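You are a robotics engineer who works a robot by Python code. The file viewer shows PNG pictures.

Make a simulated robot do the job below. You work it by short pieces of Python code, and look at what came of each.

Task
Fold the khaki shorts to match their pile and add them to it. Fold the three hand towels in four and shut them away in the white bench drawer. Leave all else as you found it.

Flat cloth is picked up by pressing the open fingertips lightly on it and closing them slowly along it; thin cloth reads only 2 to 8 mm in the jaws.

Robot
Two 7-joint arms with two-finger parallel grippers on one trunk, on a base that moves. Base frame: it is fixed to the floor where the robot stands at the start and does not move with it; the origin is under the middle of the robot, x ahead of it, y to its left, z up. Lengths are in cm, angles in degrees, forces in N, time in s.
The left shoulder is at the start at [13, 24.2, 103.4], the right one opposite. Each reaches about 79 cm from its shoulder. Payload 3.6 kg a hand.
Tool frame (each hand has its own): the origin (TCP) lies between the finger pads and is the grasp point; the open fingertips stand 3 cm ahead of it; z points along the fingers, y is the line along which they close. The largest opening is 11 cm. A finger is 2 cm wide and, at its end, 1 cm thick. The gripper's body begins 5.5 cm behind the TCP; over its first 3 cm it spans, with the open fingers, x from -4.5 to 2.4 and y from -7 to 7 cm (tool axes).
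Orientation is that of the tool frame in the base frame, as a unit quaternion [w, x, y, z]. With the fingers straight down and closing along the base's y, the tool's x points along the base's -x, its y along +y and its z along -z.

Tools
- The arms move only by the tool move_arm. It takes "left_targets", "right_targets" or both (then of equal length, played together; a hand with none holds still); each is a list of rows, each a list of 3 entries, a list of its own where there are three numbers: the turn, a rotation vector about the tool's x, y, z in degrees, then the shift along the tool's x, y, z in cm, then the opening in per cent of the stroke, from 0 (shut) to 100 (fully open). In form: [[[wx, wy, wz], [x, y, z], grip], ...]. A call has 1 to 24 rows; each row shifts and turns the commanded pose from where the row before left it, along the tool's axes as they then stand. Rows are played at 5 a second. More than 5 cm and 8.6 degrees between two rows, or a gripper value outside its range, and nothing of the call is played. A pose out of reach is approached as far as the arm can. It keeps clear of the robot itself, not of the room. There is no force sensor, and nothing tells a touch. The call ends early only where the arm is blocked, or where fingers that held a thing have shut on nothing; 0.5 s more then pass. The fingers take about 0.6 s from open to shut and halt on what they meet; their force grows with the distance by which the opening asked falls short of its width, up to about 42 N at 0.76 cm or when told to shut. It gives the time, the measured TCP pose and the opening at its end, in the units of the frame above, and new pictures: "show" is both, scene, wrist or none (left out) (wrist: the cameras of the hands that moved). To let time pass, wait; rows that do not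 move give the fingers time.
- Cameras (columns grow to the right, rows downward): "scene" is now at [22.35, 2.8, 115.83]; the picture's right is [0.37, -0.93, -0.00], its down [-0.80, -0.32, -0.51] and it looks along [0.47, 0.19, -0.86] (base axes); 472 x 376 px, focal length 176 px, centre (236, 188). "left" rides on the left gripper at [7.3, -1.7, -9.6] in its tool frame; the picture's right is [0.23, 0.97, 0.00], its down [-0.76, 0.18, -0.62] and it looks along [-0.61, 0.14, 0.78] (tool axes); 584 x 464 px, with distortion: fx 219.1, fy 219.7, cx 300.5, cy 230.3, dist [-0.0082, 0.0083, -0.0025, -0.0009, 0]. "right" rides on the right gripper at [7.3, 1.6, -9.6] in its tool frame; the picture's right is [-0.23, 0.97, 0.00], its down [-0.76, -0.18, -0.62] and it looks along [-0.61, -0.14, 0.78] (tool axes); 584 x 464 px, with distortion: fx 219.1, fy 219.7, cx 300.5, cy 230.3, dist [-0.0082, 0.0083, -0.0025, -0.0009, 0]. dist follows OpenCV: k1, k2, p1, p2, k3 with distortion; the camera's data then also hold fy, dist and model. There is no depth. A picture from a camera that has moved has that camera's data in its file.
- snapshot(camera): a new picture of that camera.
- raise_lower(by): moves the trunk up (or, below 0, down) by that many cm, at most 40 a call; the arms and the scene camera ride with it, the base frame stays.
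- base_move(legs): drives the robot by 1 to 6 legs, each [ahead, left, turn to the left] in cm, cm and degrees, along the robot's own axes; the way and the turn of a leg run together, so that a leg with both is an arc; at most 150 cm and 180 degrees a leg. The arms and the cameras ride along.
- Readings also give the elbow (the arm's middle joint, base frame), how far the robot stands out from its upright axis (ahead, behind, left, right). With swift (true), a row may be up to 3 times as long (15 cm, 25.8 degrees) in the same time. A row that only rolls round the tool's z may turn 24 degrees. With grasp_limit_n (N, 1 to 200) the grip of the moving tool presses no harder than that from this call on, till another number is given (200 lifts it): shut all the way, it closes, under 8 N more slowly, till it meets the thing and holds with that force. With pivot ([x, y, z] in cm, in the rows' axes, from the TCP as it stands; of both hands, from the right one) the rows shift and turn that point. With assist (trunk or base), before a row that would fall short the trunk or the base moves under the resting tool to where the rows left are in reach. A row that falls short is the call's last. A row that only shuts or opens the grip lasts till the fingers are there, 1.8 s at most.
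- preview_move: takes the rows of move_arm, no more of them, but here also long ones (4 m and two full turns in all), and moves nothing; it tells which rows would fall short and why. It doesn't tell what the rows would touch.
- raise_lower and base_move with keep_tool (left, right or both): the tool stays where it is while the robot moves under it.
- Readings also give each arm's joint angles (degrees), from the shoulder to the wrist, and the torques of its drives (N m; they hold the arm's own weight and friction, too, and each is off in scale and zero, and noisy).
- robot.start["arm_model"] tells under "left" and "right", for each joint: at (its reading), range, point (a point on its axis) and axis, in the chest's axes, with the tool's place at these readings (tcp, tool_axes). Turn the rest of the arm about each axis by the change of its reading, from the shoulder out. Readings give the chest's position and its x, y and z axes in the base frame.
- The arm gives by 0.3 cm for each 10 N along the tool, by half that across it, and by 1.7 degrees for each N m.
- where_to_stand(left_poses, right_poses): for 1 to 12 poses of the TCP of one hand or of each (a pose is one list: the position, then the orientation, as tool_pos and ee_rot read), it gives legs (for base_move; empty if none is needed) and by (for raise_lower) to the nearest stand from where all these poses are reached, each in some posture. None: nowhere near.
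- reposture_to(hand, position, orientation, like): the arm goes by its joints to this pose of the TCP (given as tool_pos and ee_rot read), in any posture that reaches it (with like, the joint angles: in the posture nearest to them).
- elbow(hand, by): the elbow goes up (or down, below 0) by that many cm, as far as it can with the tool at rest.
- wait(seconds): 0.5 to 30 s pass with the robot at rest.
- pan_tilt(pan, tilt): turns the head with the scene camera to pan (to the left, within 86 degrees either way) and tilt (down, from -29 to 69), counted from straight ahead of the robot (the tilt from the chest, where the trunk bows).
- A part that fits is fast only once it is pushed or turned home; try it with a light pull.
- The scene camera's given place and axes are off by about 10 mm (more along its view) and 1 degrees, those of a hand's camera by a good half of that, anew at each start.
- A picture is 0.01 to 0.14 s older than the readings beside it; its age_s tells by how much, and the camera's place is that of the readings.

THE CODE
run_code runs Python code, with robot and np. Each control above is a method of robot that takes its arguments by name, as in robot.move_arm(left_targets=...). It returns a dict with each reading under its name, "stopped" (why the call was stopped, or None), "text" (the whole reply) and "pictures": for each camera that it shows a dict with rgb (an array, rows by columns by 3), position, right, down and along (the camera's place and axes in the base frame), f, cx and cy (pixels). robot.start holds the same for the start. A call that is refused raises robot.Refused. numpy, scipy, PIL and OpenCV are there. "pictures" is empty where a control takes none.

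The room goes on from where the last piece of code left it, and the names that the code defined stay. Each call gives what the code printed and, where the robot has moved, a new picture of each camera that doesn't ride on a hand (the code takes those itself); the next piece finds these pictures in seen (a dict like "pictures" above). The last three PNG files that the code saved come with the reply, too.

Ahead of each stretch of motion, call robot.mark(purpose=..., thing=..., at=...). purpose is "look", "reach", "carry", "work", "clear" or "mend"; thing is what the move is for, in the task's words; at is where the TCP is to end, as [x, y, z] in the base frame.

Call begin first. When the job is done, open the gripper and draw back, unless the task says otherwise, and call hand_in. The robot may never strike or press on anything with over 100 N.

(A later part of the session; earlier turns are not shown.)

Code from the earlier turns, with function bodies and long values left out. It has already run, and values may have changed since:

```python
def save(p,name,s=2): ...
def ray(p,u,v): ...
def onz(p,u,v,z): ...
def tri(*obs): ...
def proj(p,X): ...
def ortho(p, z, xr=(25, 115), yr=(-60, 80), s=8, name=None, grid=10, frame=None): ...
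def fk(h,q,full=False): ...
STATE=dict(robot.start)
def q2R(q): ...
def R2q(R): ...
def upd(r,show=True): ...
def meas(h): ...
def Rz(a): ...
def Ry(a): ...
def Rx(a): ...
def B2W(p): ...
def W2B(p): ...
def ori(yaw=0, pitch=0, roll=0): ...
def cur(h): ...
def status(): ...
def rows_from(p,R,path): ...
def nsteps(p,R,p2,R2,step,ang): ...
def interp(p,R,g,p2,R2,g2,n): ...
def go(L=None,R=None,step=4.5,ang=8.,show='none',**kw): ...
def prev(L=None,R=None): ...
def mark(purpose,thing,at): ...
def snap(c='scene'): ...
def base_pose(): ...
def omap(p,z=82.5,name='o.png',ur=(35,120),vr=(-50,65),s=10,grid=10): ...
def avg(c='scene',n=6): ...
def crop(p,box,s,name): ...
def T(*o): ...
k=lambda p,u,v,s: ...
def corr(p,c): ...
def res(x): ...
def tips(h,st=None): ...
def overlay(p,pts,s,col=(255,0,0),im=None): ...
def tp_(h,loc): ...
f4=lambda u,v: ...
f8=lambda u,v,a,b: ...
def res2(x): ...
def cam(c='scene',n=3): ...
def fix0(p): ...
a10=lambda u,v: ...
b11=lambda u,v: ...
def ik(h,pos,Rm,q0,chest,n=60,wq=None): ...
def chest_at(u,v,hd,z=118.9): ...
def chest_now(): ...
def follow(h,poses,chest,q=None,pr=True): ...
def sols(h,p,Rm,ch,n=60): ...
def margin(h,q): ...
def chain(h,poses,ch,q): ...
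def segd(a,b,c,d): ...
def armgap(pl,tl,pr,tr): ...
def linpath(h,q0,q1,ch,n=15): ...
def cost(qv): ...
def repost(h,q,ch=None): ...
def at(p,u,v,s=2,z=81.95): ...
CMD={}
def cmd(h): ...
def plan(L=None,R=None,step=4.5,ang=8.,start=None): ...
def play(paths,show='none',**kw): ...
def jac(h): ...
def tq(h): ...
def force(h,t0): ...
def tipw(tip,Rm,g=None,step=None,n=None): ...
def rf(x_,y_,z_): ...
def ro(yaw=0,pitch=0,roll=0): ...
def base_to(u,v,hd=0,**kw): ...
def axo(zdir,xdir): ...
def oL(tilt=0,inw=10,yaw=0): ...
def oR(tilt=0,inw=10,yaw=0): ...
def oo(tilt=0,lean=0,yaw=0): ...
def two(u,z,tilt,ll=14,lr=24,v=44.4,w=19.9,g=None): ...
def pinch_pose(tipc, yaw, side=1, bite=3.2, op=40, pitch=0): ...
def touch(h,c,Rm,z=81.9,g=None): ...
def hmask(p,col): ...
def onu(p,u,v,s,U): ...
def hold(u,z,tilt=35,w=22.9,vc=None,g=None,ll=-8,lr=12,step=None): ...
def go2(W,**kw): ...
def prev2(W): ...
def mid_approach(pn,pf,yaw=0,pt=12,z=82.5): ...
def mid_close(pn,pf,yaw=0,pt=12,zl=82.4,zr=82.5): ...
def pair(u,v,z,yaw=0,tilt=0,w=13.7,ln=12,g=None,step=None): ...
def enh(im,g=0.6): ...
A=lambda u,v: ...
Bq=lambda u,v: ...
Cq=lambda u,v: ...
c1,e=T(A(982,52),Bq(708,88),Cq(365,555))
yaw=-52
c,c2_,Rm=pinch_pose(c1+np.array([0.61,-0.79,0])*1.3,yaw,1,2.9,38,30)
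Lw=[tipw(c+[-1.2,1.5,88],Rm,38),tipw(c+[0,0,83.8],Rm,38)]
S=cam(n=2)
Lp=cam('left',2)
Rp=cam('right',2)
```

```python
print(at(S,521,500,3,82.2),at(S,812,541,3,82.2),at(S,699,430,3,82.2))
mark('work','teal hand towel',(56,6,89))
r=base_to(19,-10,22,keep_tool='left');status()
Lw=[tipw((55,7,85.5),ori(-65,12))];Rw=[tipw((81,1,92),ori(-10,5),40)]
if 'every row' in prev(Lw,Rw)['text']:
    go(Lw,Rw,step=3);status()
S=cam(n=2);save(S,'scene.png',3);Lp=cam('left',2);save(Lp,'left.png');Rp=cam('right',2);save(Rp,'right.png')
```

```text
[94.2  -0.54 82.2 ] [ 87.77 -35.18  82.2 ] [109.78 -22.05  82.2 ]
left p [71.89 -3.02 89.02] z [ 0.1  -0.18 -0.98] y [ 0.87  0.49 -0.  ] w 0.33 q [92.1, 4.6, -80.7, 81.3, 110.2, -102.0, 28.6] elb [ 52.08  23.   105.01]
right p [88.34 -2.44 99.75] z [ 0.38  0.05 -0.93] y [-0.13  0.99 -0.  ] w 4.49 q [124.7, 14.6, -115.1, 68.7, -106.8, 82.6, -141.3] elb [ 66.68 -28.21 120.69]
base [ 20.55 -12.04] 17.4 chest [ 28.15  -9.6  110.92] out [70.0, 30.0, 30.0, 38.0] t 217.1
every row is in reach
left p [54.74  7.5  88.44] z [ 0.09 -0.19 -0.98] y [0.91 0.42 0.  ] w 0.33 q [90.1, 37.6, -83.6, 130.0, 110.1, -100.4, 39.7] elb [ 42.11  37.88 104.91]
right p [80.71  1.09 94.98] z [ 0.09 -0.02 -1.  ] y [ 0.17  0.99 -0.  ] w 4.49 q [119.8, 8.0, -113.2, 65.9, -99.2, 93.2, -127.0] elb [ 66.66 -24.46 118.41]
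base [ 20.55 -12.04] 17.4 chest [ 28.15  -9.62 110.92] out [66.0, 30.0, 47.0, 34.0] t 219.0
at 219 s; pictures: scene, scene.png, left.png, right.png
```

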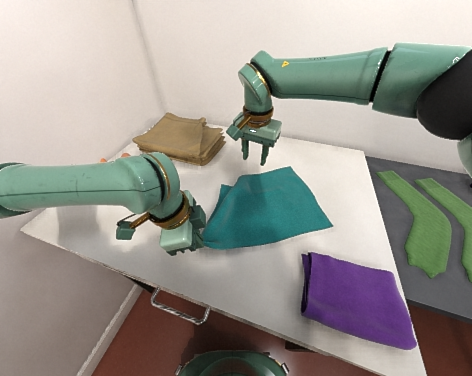

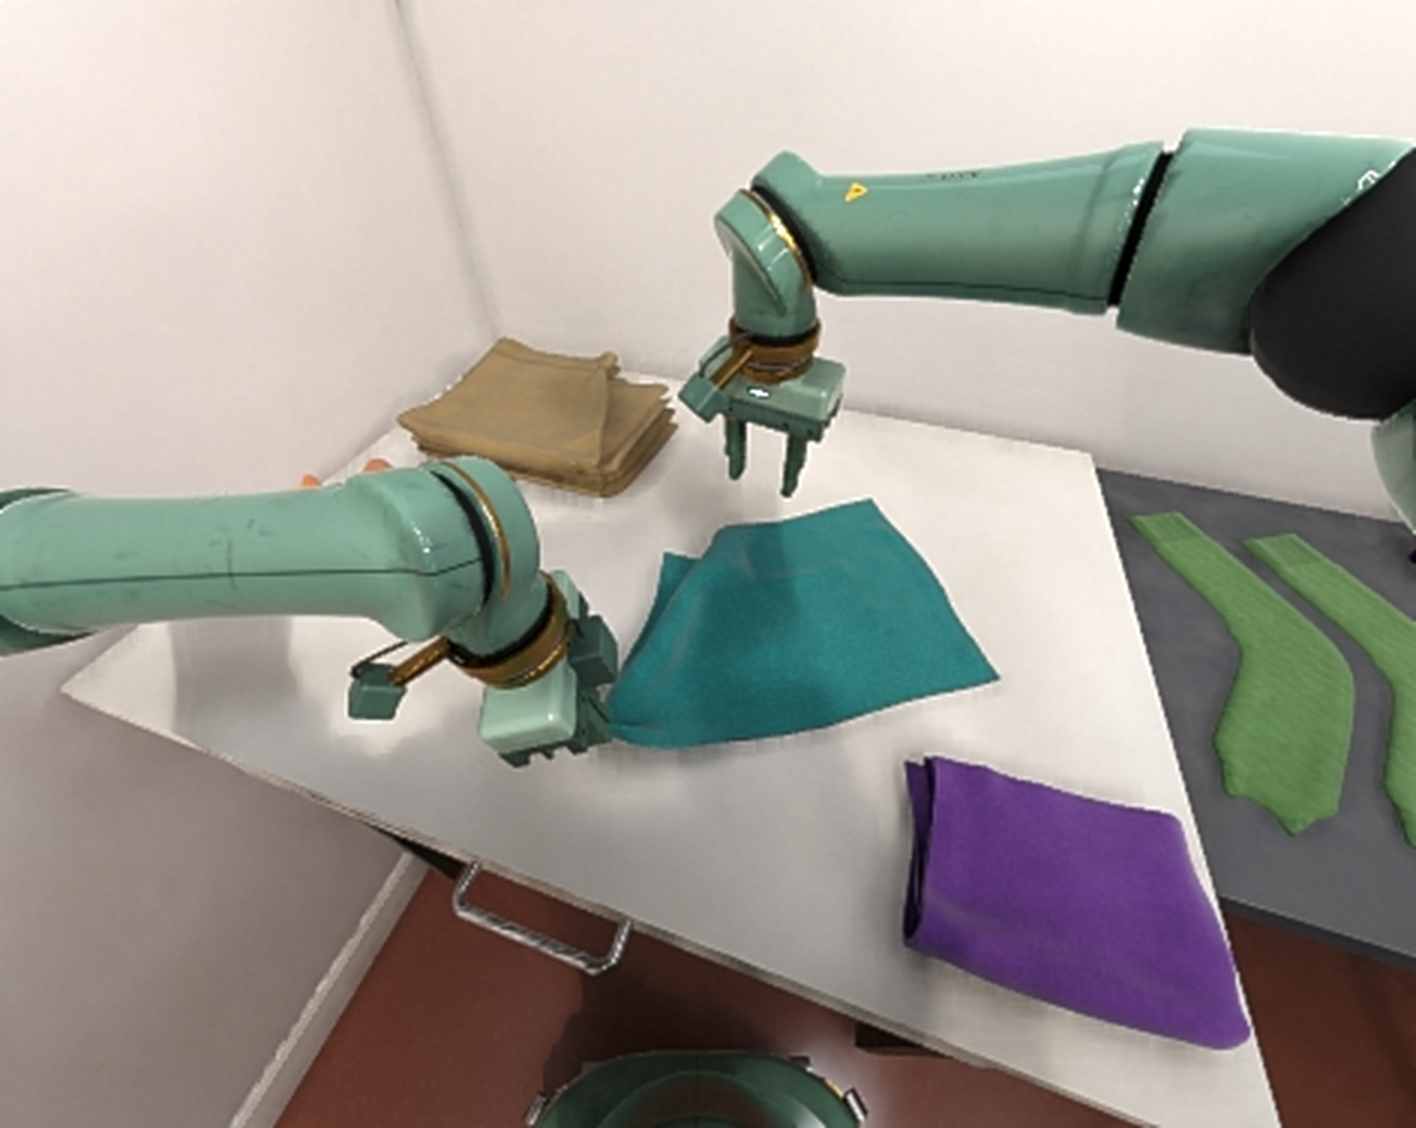

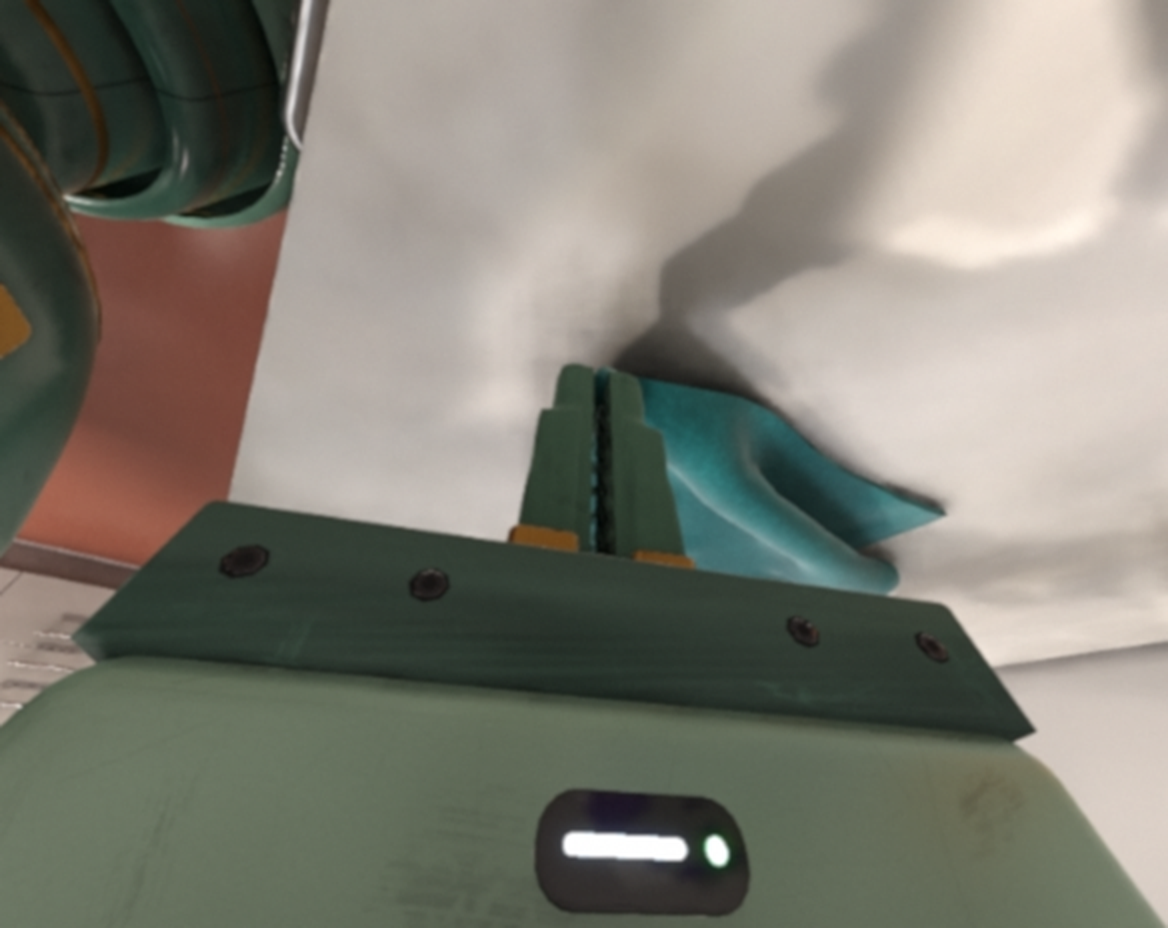

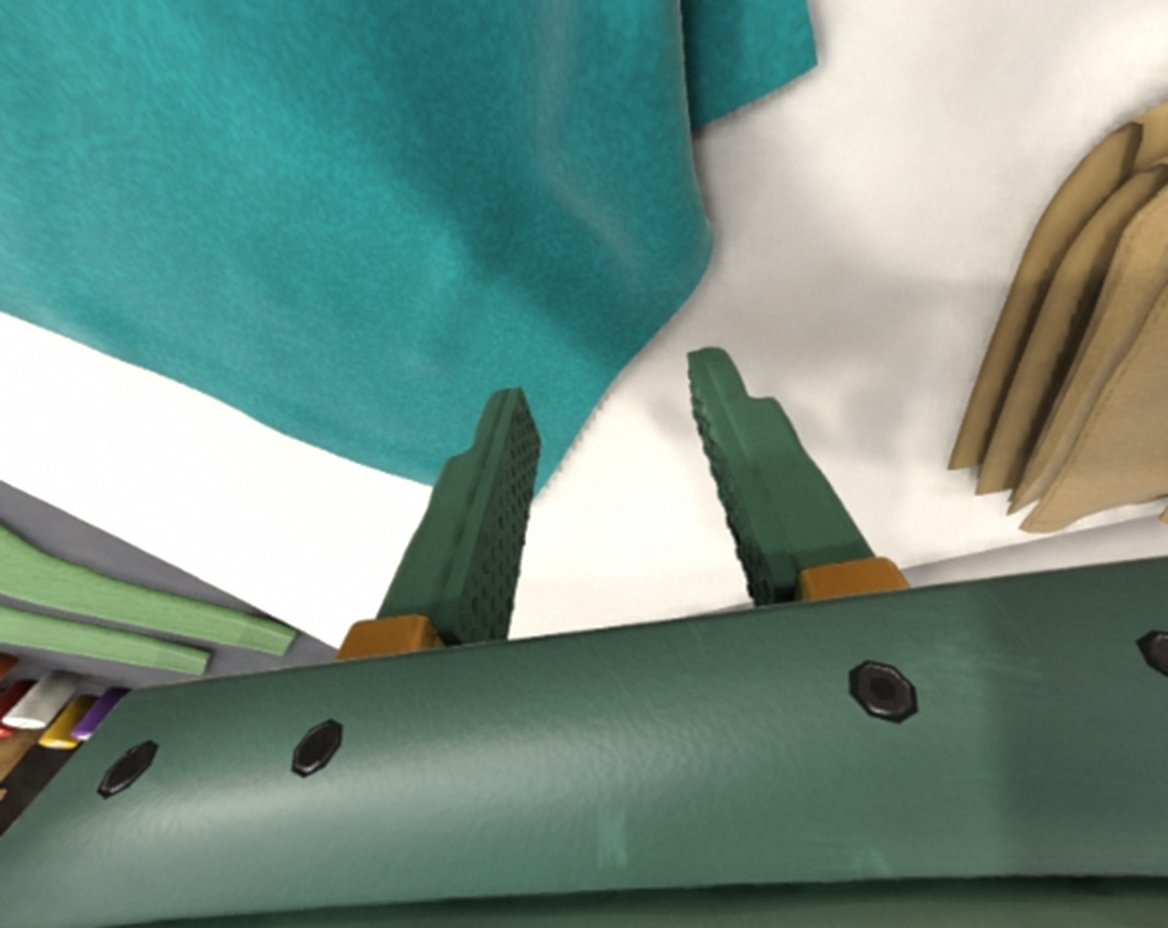

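```python
c2p,e=T(k(Rp,818,65,2),k(Lp,945,514,2),k(S,664,553,3));print(c2p,e)
a=at(Rp,808,2,z=c2p[2])-c2p;b=at(Rp,696,130,z=c2p[2])-c2p;print(np.linalg.norm(b));a/=np.linalg.norm(a);b/=np.linalg.norm(b);print(a,b)
print('pleat',at(Rp,682,5,z=84),at(Rp,693,130,z=84),at(Rp,711,240,z=83.5))
print('corners',at(S,999,679,3,82.2),at(S,871,498,3,82.2))
yaw=np.degrees(np.arctan2(-a[1],-a[0]))-8;print(yaw)
c,c2_,Rm=pinch_pose(c2p+a*1.2,yaw,-1,2.7,38,0);print(c)
Rw=[tipw(c+[0,0.5,87],Rm,38),tipw(c+[0,0,83.5],Rm,38)]
r=prev(None,Rw+[tipw(c+[0,0,82],Rm)])
```

```text
[77.53 10.16 82.1 ] [0.3, 0.38, 0.09]
4.039027452152784
[-1.    0.04  0.  ] [ 0.06 -1.    0.  ]
pleat [74.47  6.18 84.  ] [77.39  5.78 84.  ] [81.22  5.65 83.5 ]
corners [ 72.31 -24.79  82.2 ] [ 94.56 -10.84  82.2 ]
-10.099236720291666
[76.22  9.61  0.  ]
every row is in reach
at 219 s; pictures: scene
```

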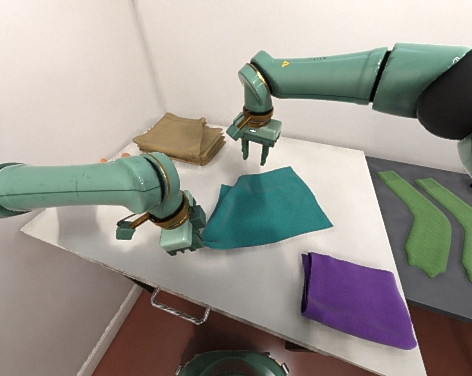

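```python
mark('work','teal hand towel',c+[0,0,85])
go(None,Rw);f=touch('right',c,Rm,81.95)
Rp=cam('right',2);save(Rp,'a.png')
go(None,[tipw(c2_+[0,0,82.0],Rm,0,None,6),(None,None,0,None,2)])
print(STATE['right_gripper_width'])
if STATE['right_gripper_width']>0.15:
    go(None,[tipw((76.5,9,86.5),ori(-5))],step=2.5);print(STATE['right_gripper_width'])
Rp=cam('right',2);save(Rp,'right.png');status()
```

```text
right touch [76.22  9.61 84.95] [76.2   9.56 85.28] [-0.85 -3.58  8.94]
0.51
0.44
left p [54.73  7.55 88.45] z [ 0.09 -0.19 -0.98] y [0.91 0.42 0.  ] w 0.33 q [90.1, 37.7, -83.6, 130.0, 110.1, -100.4, 39.7] elb [ 42.11  37.88 104.91]
right p [76.41  8.99 89.58] z [-0.  0. -1.] y [0.09 1.   0.  ] w 0.44 q [111.2, -6.0, -112.0, 51.3, -96.5, 92.6, -131.4] elb [ 64.67 -17.09 113.7 ]
base [ 20.55 -12.04] 17.4 chest [ 28.13  -9.61 110.91] out [65.0, 30.0, 47.0, 30.0] t 223.7
at 224 s; pictures: scene, a.png, right.png
```

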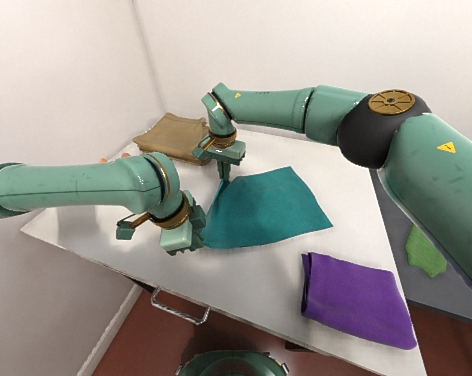

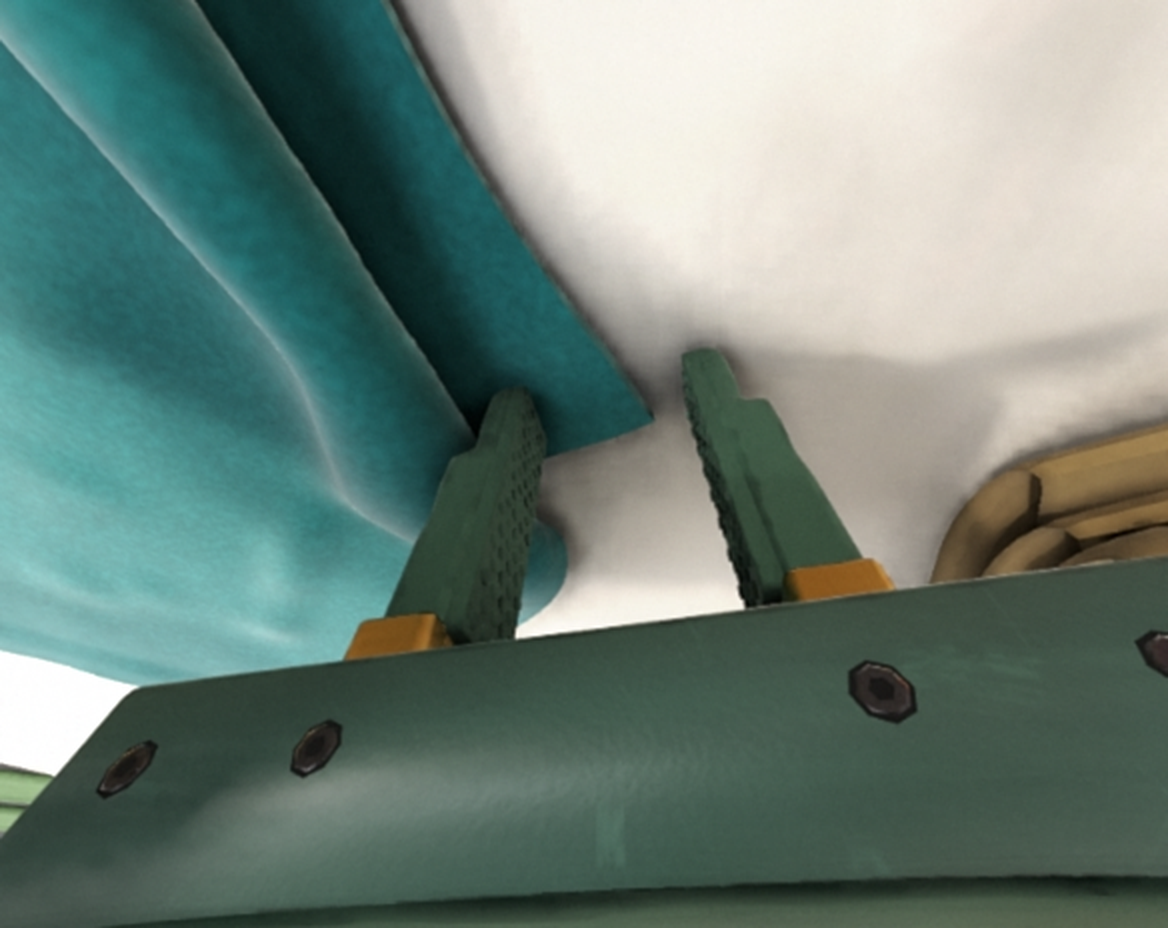

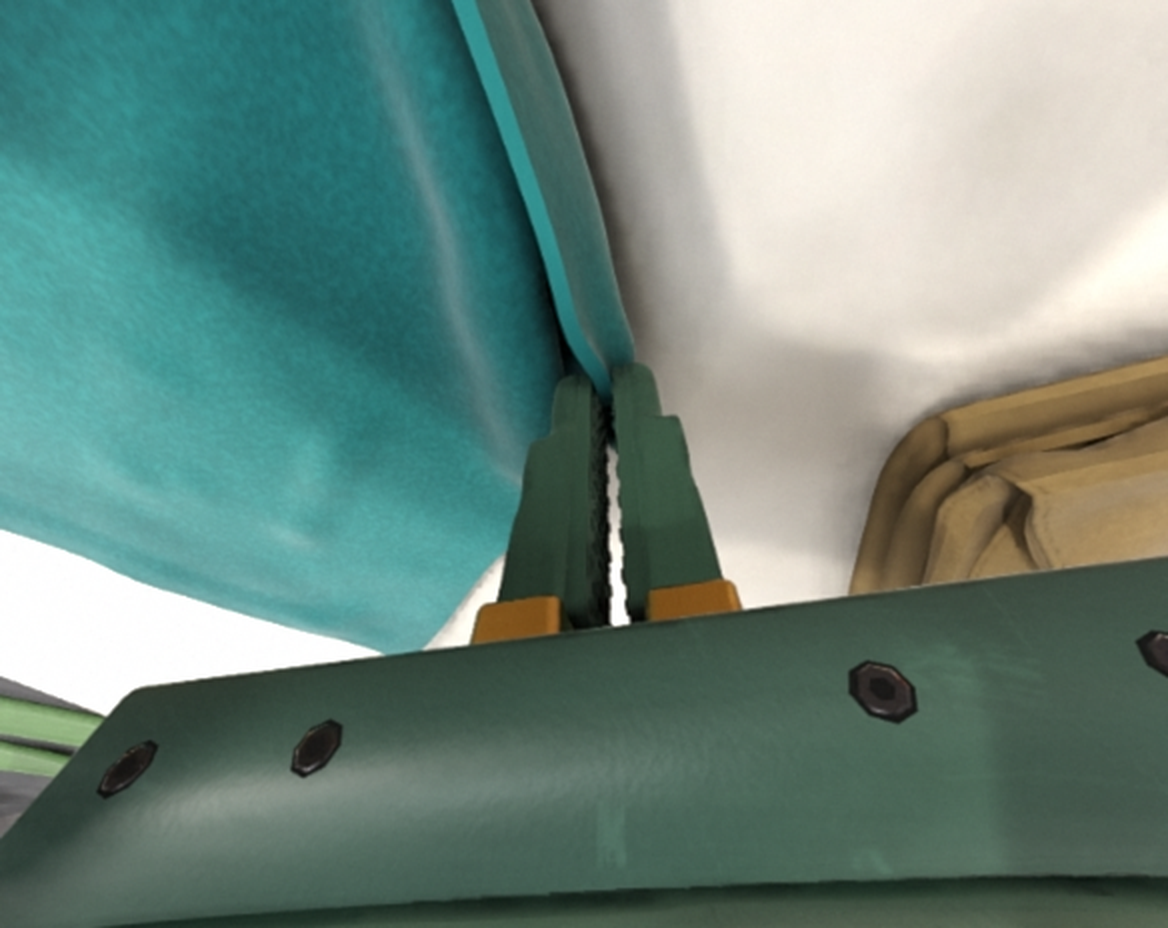

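```python
def side(y,z,rl=0,rr=0,x0=38,w=22.9,g=None,yl=-120,pr_=8,step=None):
    hd=base_pose()[1]
    return tipw(rf(x0,y,z),Rz(hd)@Rx(rl)@Ry(-8)@ori(yl),g,step),tipw(rf(x0+w,y,z),Rz(hd)@Rx(rr)@ori(0,pr_),g,step)
mark('carry','teal hand towel',rf(38,6,123))
W=[side(5,98,0,5,yl=-95,w=22.4),side(6,110,-10,20,pr_=15,w=22.7)]
if prev2(W):
    go2(W,step=3.5)
    upd(robot.raise_lower(by=10));CMD.clear()
    r=base_to(18.5,-7,17.4);status()
    W=[side(6,119.5,-10,20,pr_=15),side(3,115.5,-10,18,pr_=15),side(-7,107.5,-12,10),side(-17,99.5,-18,0),side(-21,99.5,-22,0)]
    prev2(W)
S=cam(n=1);save(S,'scene.png',3);Lp=cam('left',1);save(Lp,'left.png');Rp=cam('right',1);save(Rp,'right.png')
```

```text
every row is in reach
left p [ 52.47  10.45 123.05] z [ 0.18 -0.12 -0.98] y [ 0.96 -0.19  0.2 ] w 0.33 q [127.0, 30.2, -82.3, 112.2, 150.3, -109.1, 1.5] elb [ 36.47  38.09 135.01]
right p [ 73.97  15.71 122.87] z [ 0.14  0.39 -0.91] y [-0.29  0.9   0.34] w 0.33 q [123.2, 0.2, -98.9, 49.7, -90.0, 89.9, -154.1] elb [ 57.93 -16.75 133.8 ]
base [18.3  -7.23] 17.4 chest [ 22.74  -5.59 120.87] out [63.0, 30.0, 44.0, 30.0] t 229.7
every row is in reach
at 231 s; pictures: scene, scene.png, left.png, right.png
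```

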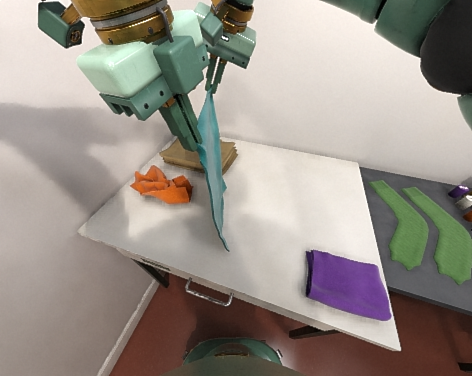

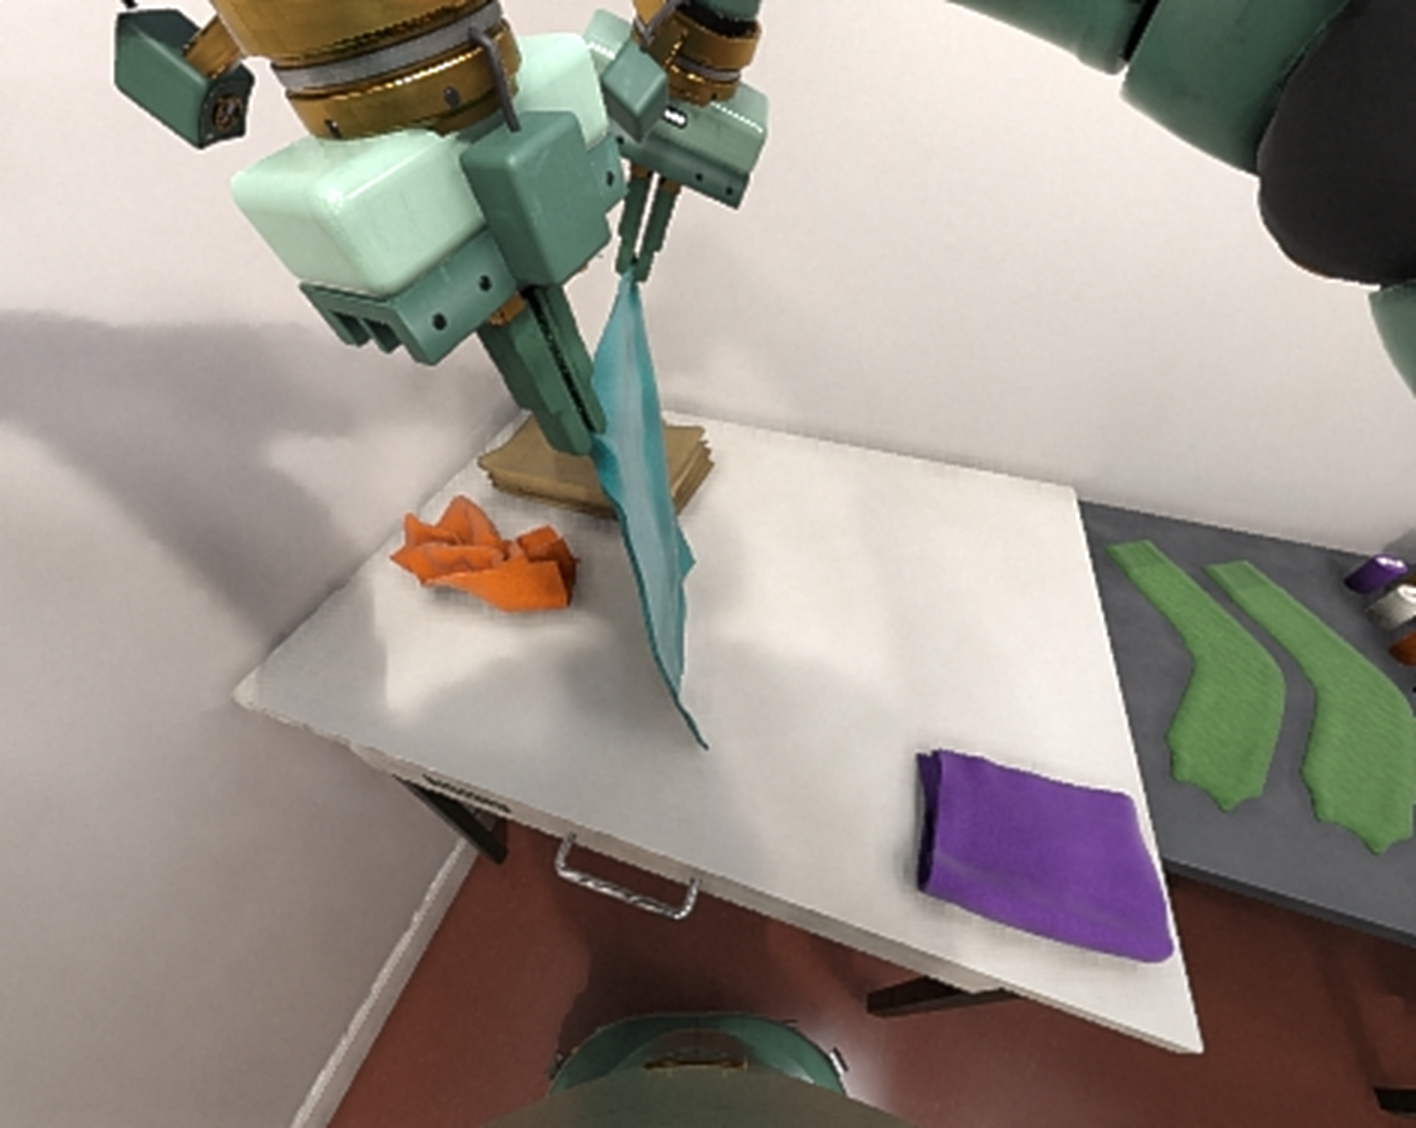

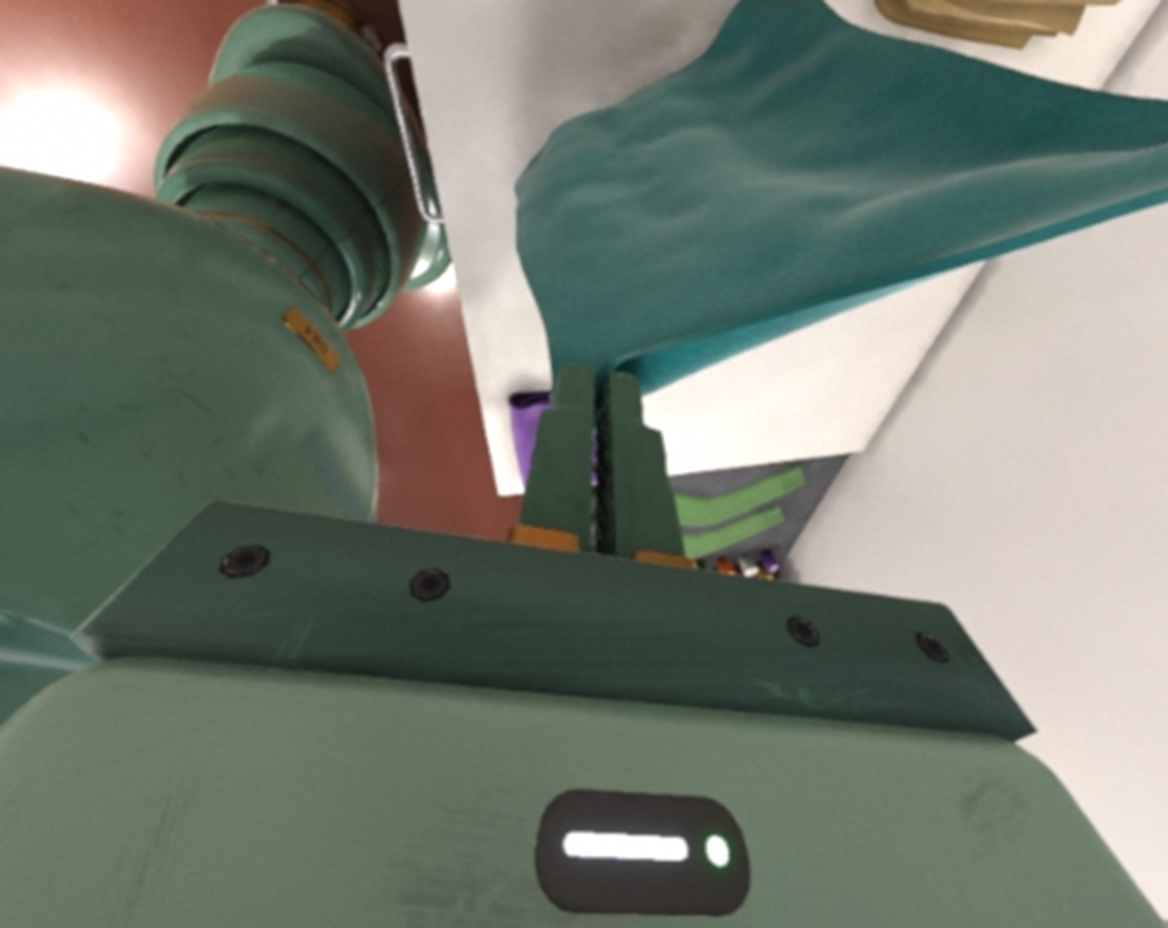

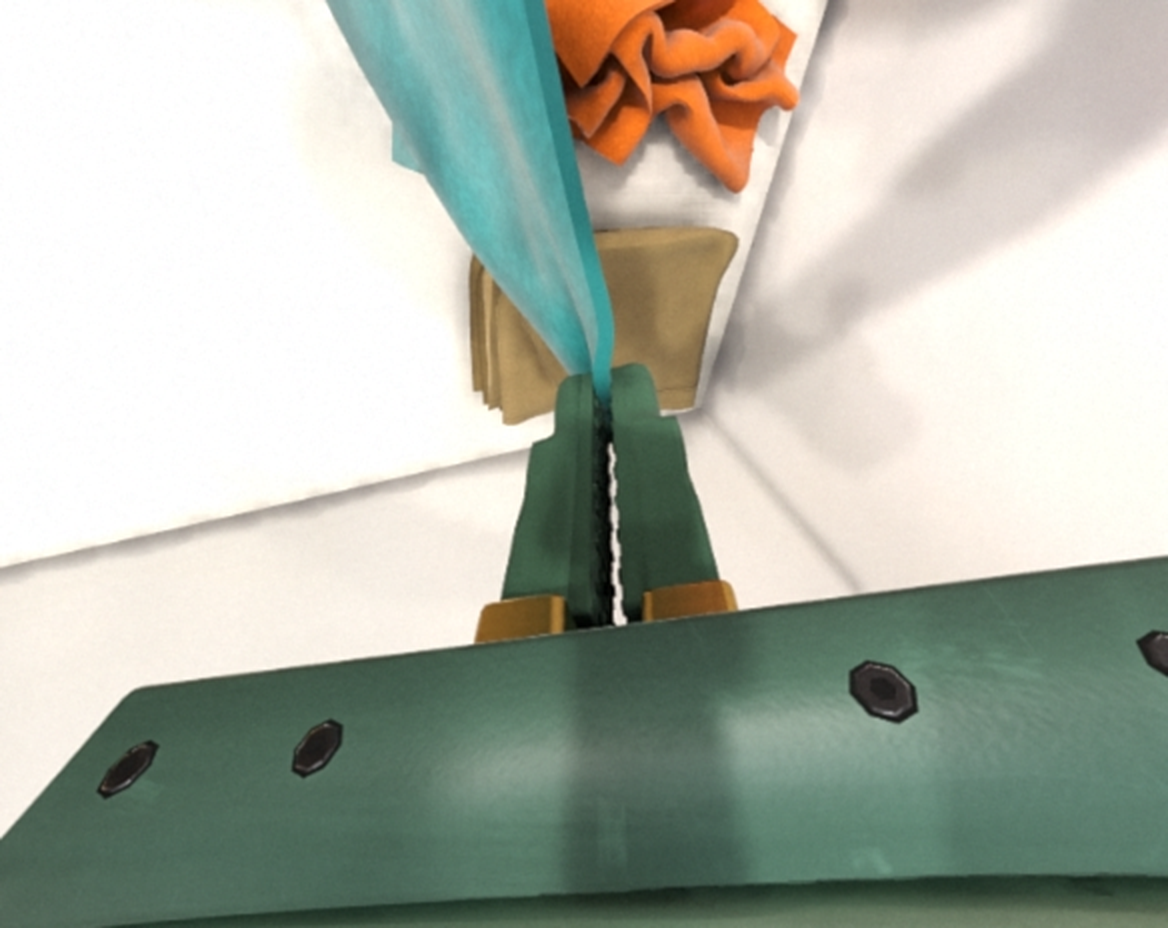

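```python
print(T(k(Rp,392,160,2),k(S,695,563,3)))
mark('work','teal hand towel',rf(38,-21,102))
W=[side(5,119,-10,20,pr_=15),side(0,115,-10,16,pr_=15),side(-9,107.5,-12,10),side(-17,101,-18,0),side(-22,99.5,-22,0)]
if prev2(W):
    go2(W,step=2.5);status()
S=cam(n=1);save(S,'scene.png',3);Lp=cam('left',1);save(Lp,'left.png');Rp=cam('right',1);save(Rp,'right.png')
```

```text
(array([77.  , 13.17, 84.89]), [0.77, 0.77])
every row is in reach
left p [ 60.46 -15.84 102.41] z [ 0.24 -0.31 -0.92] y [ 0.94 -0.15  0.3 ] w 0.33 q [97.9, -12.6, -91.7, 86.4, 101.8, -80.9, 5.7] elb [ 48.49  17.98 120.79]
right p [ 82.55 -10.11 102.5 ] z [ 0.13  0.05 -0.99] y [-0.3   0.95  0.01] w 0.33 q [113.4, 31.4, -116.5, 75.6, -100.9, 83.3, -163.7] elb [ 62.11 -33.08 127.07]
base [18.3  -7.23] 17.4 chest [ 22.72  -5.58 120.88] out [64.0, 30.0, 30.0, 46.0] t 234.9
at 235 s; pictures: scene, scene.png, left.png, right.png
```

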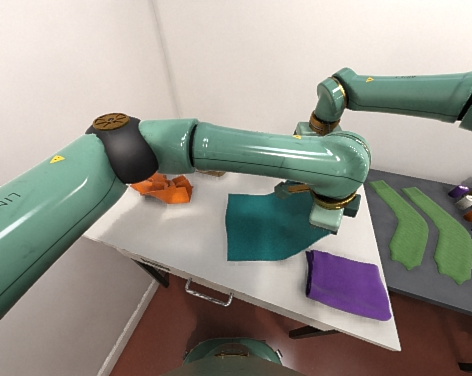

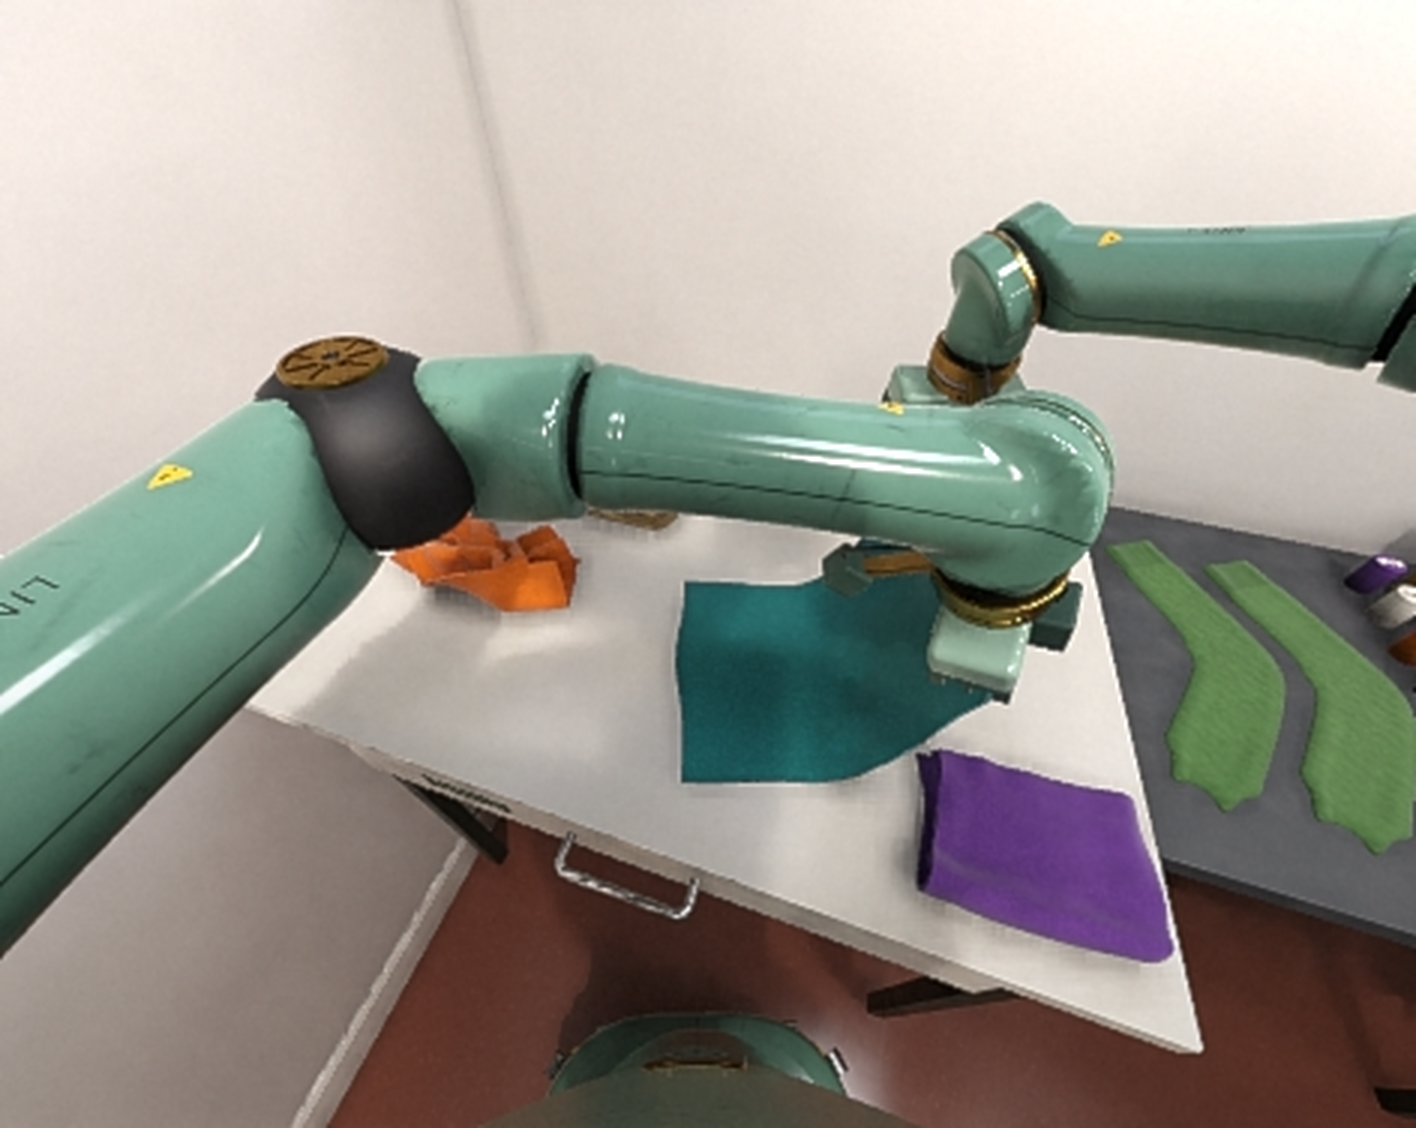

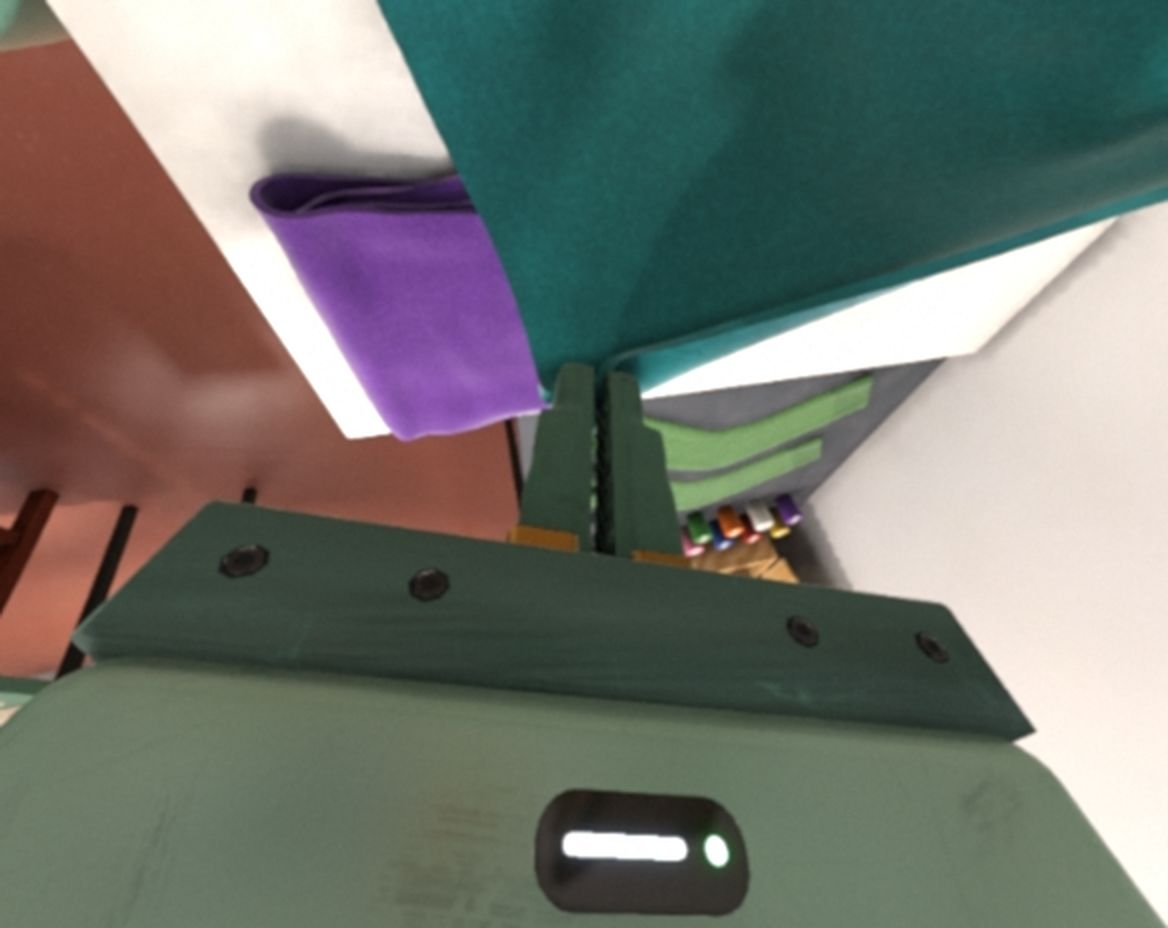

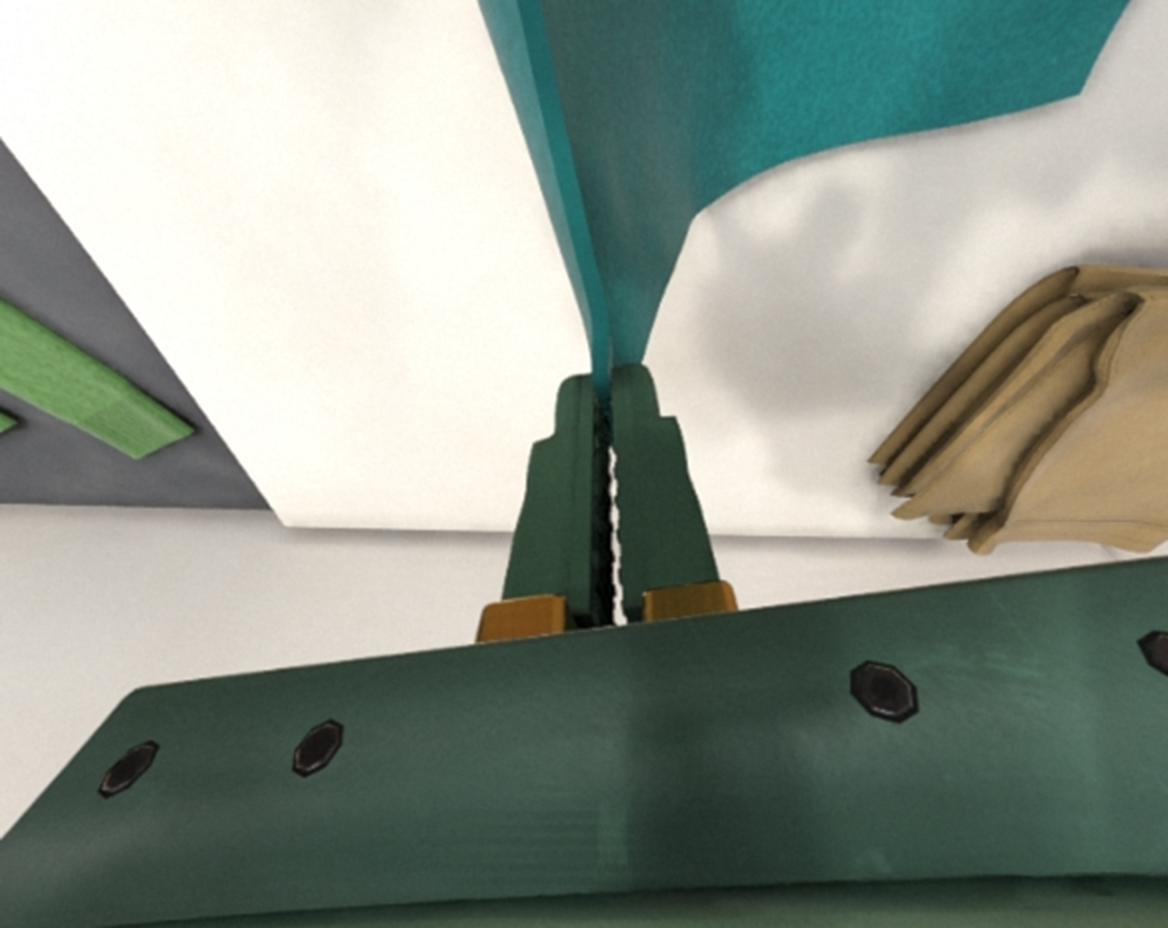

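```python
def torf(p):
    b,h=base_pose();return Rz(-h)@(np.array(p)-[b[0],b[1],0])
print(torf(at(S,682,783,3,82.2)),torf(at(S,686,581,3,82.2)),torf(at(Rp,1082,96,2,82.2)))
def fold_back(y0,x0):
    return [side(y0-20,97,-20,0,x0),side(y0-13,95,-18,0,x0),side(y0-6.5,90.5,-18,0,x0),side(y0-3,86,-18,0,x0)]
W=fold_back(3,38)+[side(2,83.5,-18,0,38)]
prev2(W)
```

```text
[35.28  1.9  82.2 ] [61.42  2.3  82.2 ] [61.75  2.67 82.2 ]
every row is in reach
at 235 s; pictures: scene
```

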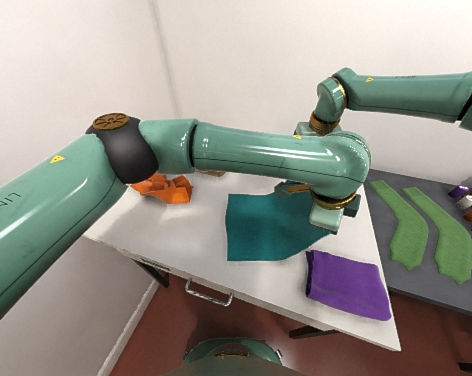

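```python
go2(fold_back(2.3,37.5),step=2.5);status()
S=cam(n=1);save(S,'scene.png',3);Lp=cam('left',1);save(Lp,'left.png');Rp=cam('right',1);save(Rp,'right.png')
```

```text
left p [53.64  4.2  88.86] z [ 0.23 -0.25 -0.94] y [ 0.95 -0.16  0.27] w 0.33 q [84.1, 23.3, -103.7, 117.6, 79.0, -74.3, 3.2] elb [ 41.63  36.12 113.12]
right p [75.65 10.06 88.92] z [ 0.13  0.05 -0.99] y [-0.3   0.95  0.01] w 0.33 q [93.7, -2.2, -114.6, 49.4, -104.0, 75.4, -148.7] elb [ 60.13 -14.86 117.4 ]
base [18.3  -7.22] 17.4 chest [ 22.71  -5.54 120.83] out [64.0, 30.0, 40.0, 30.0] t 238.1
at 238 s; pictures: scene, scene.png, left.png, right.png
```

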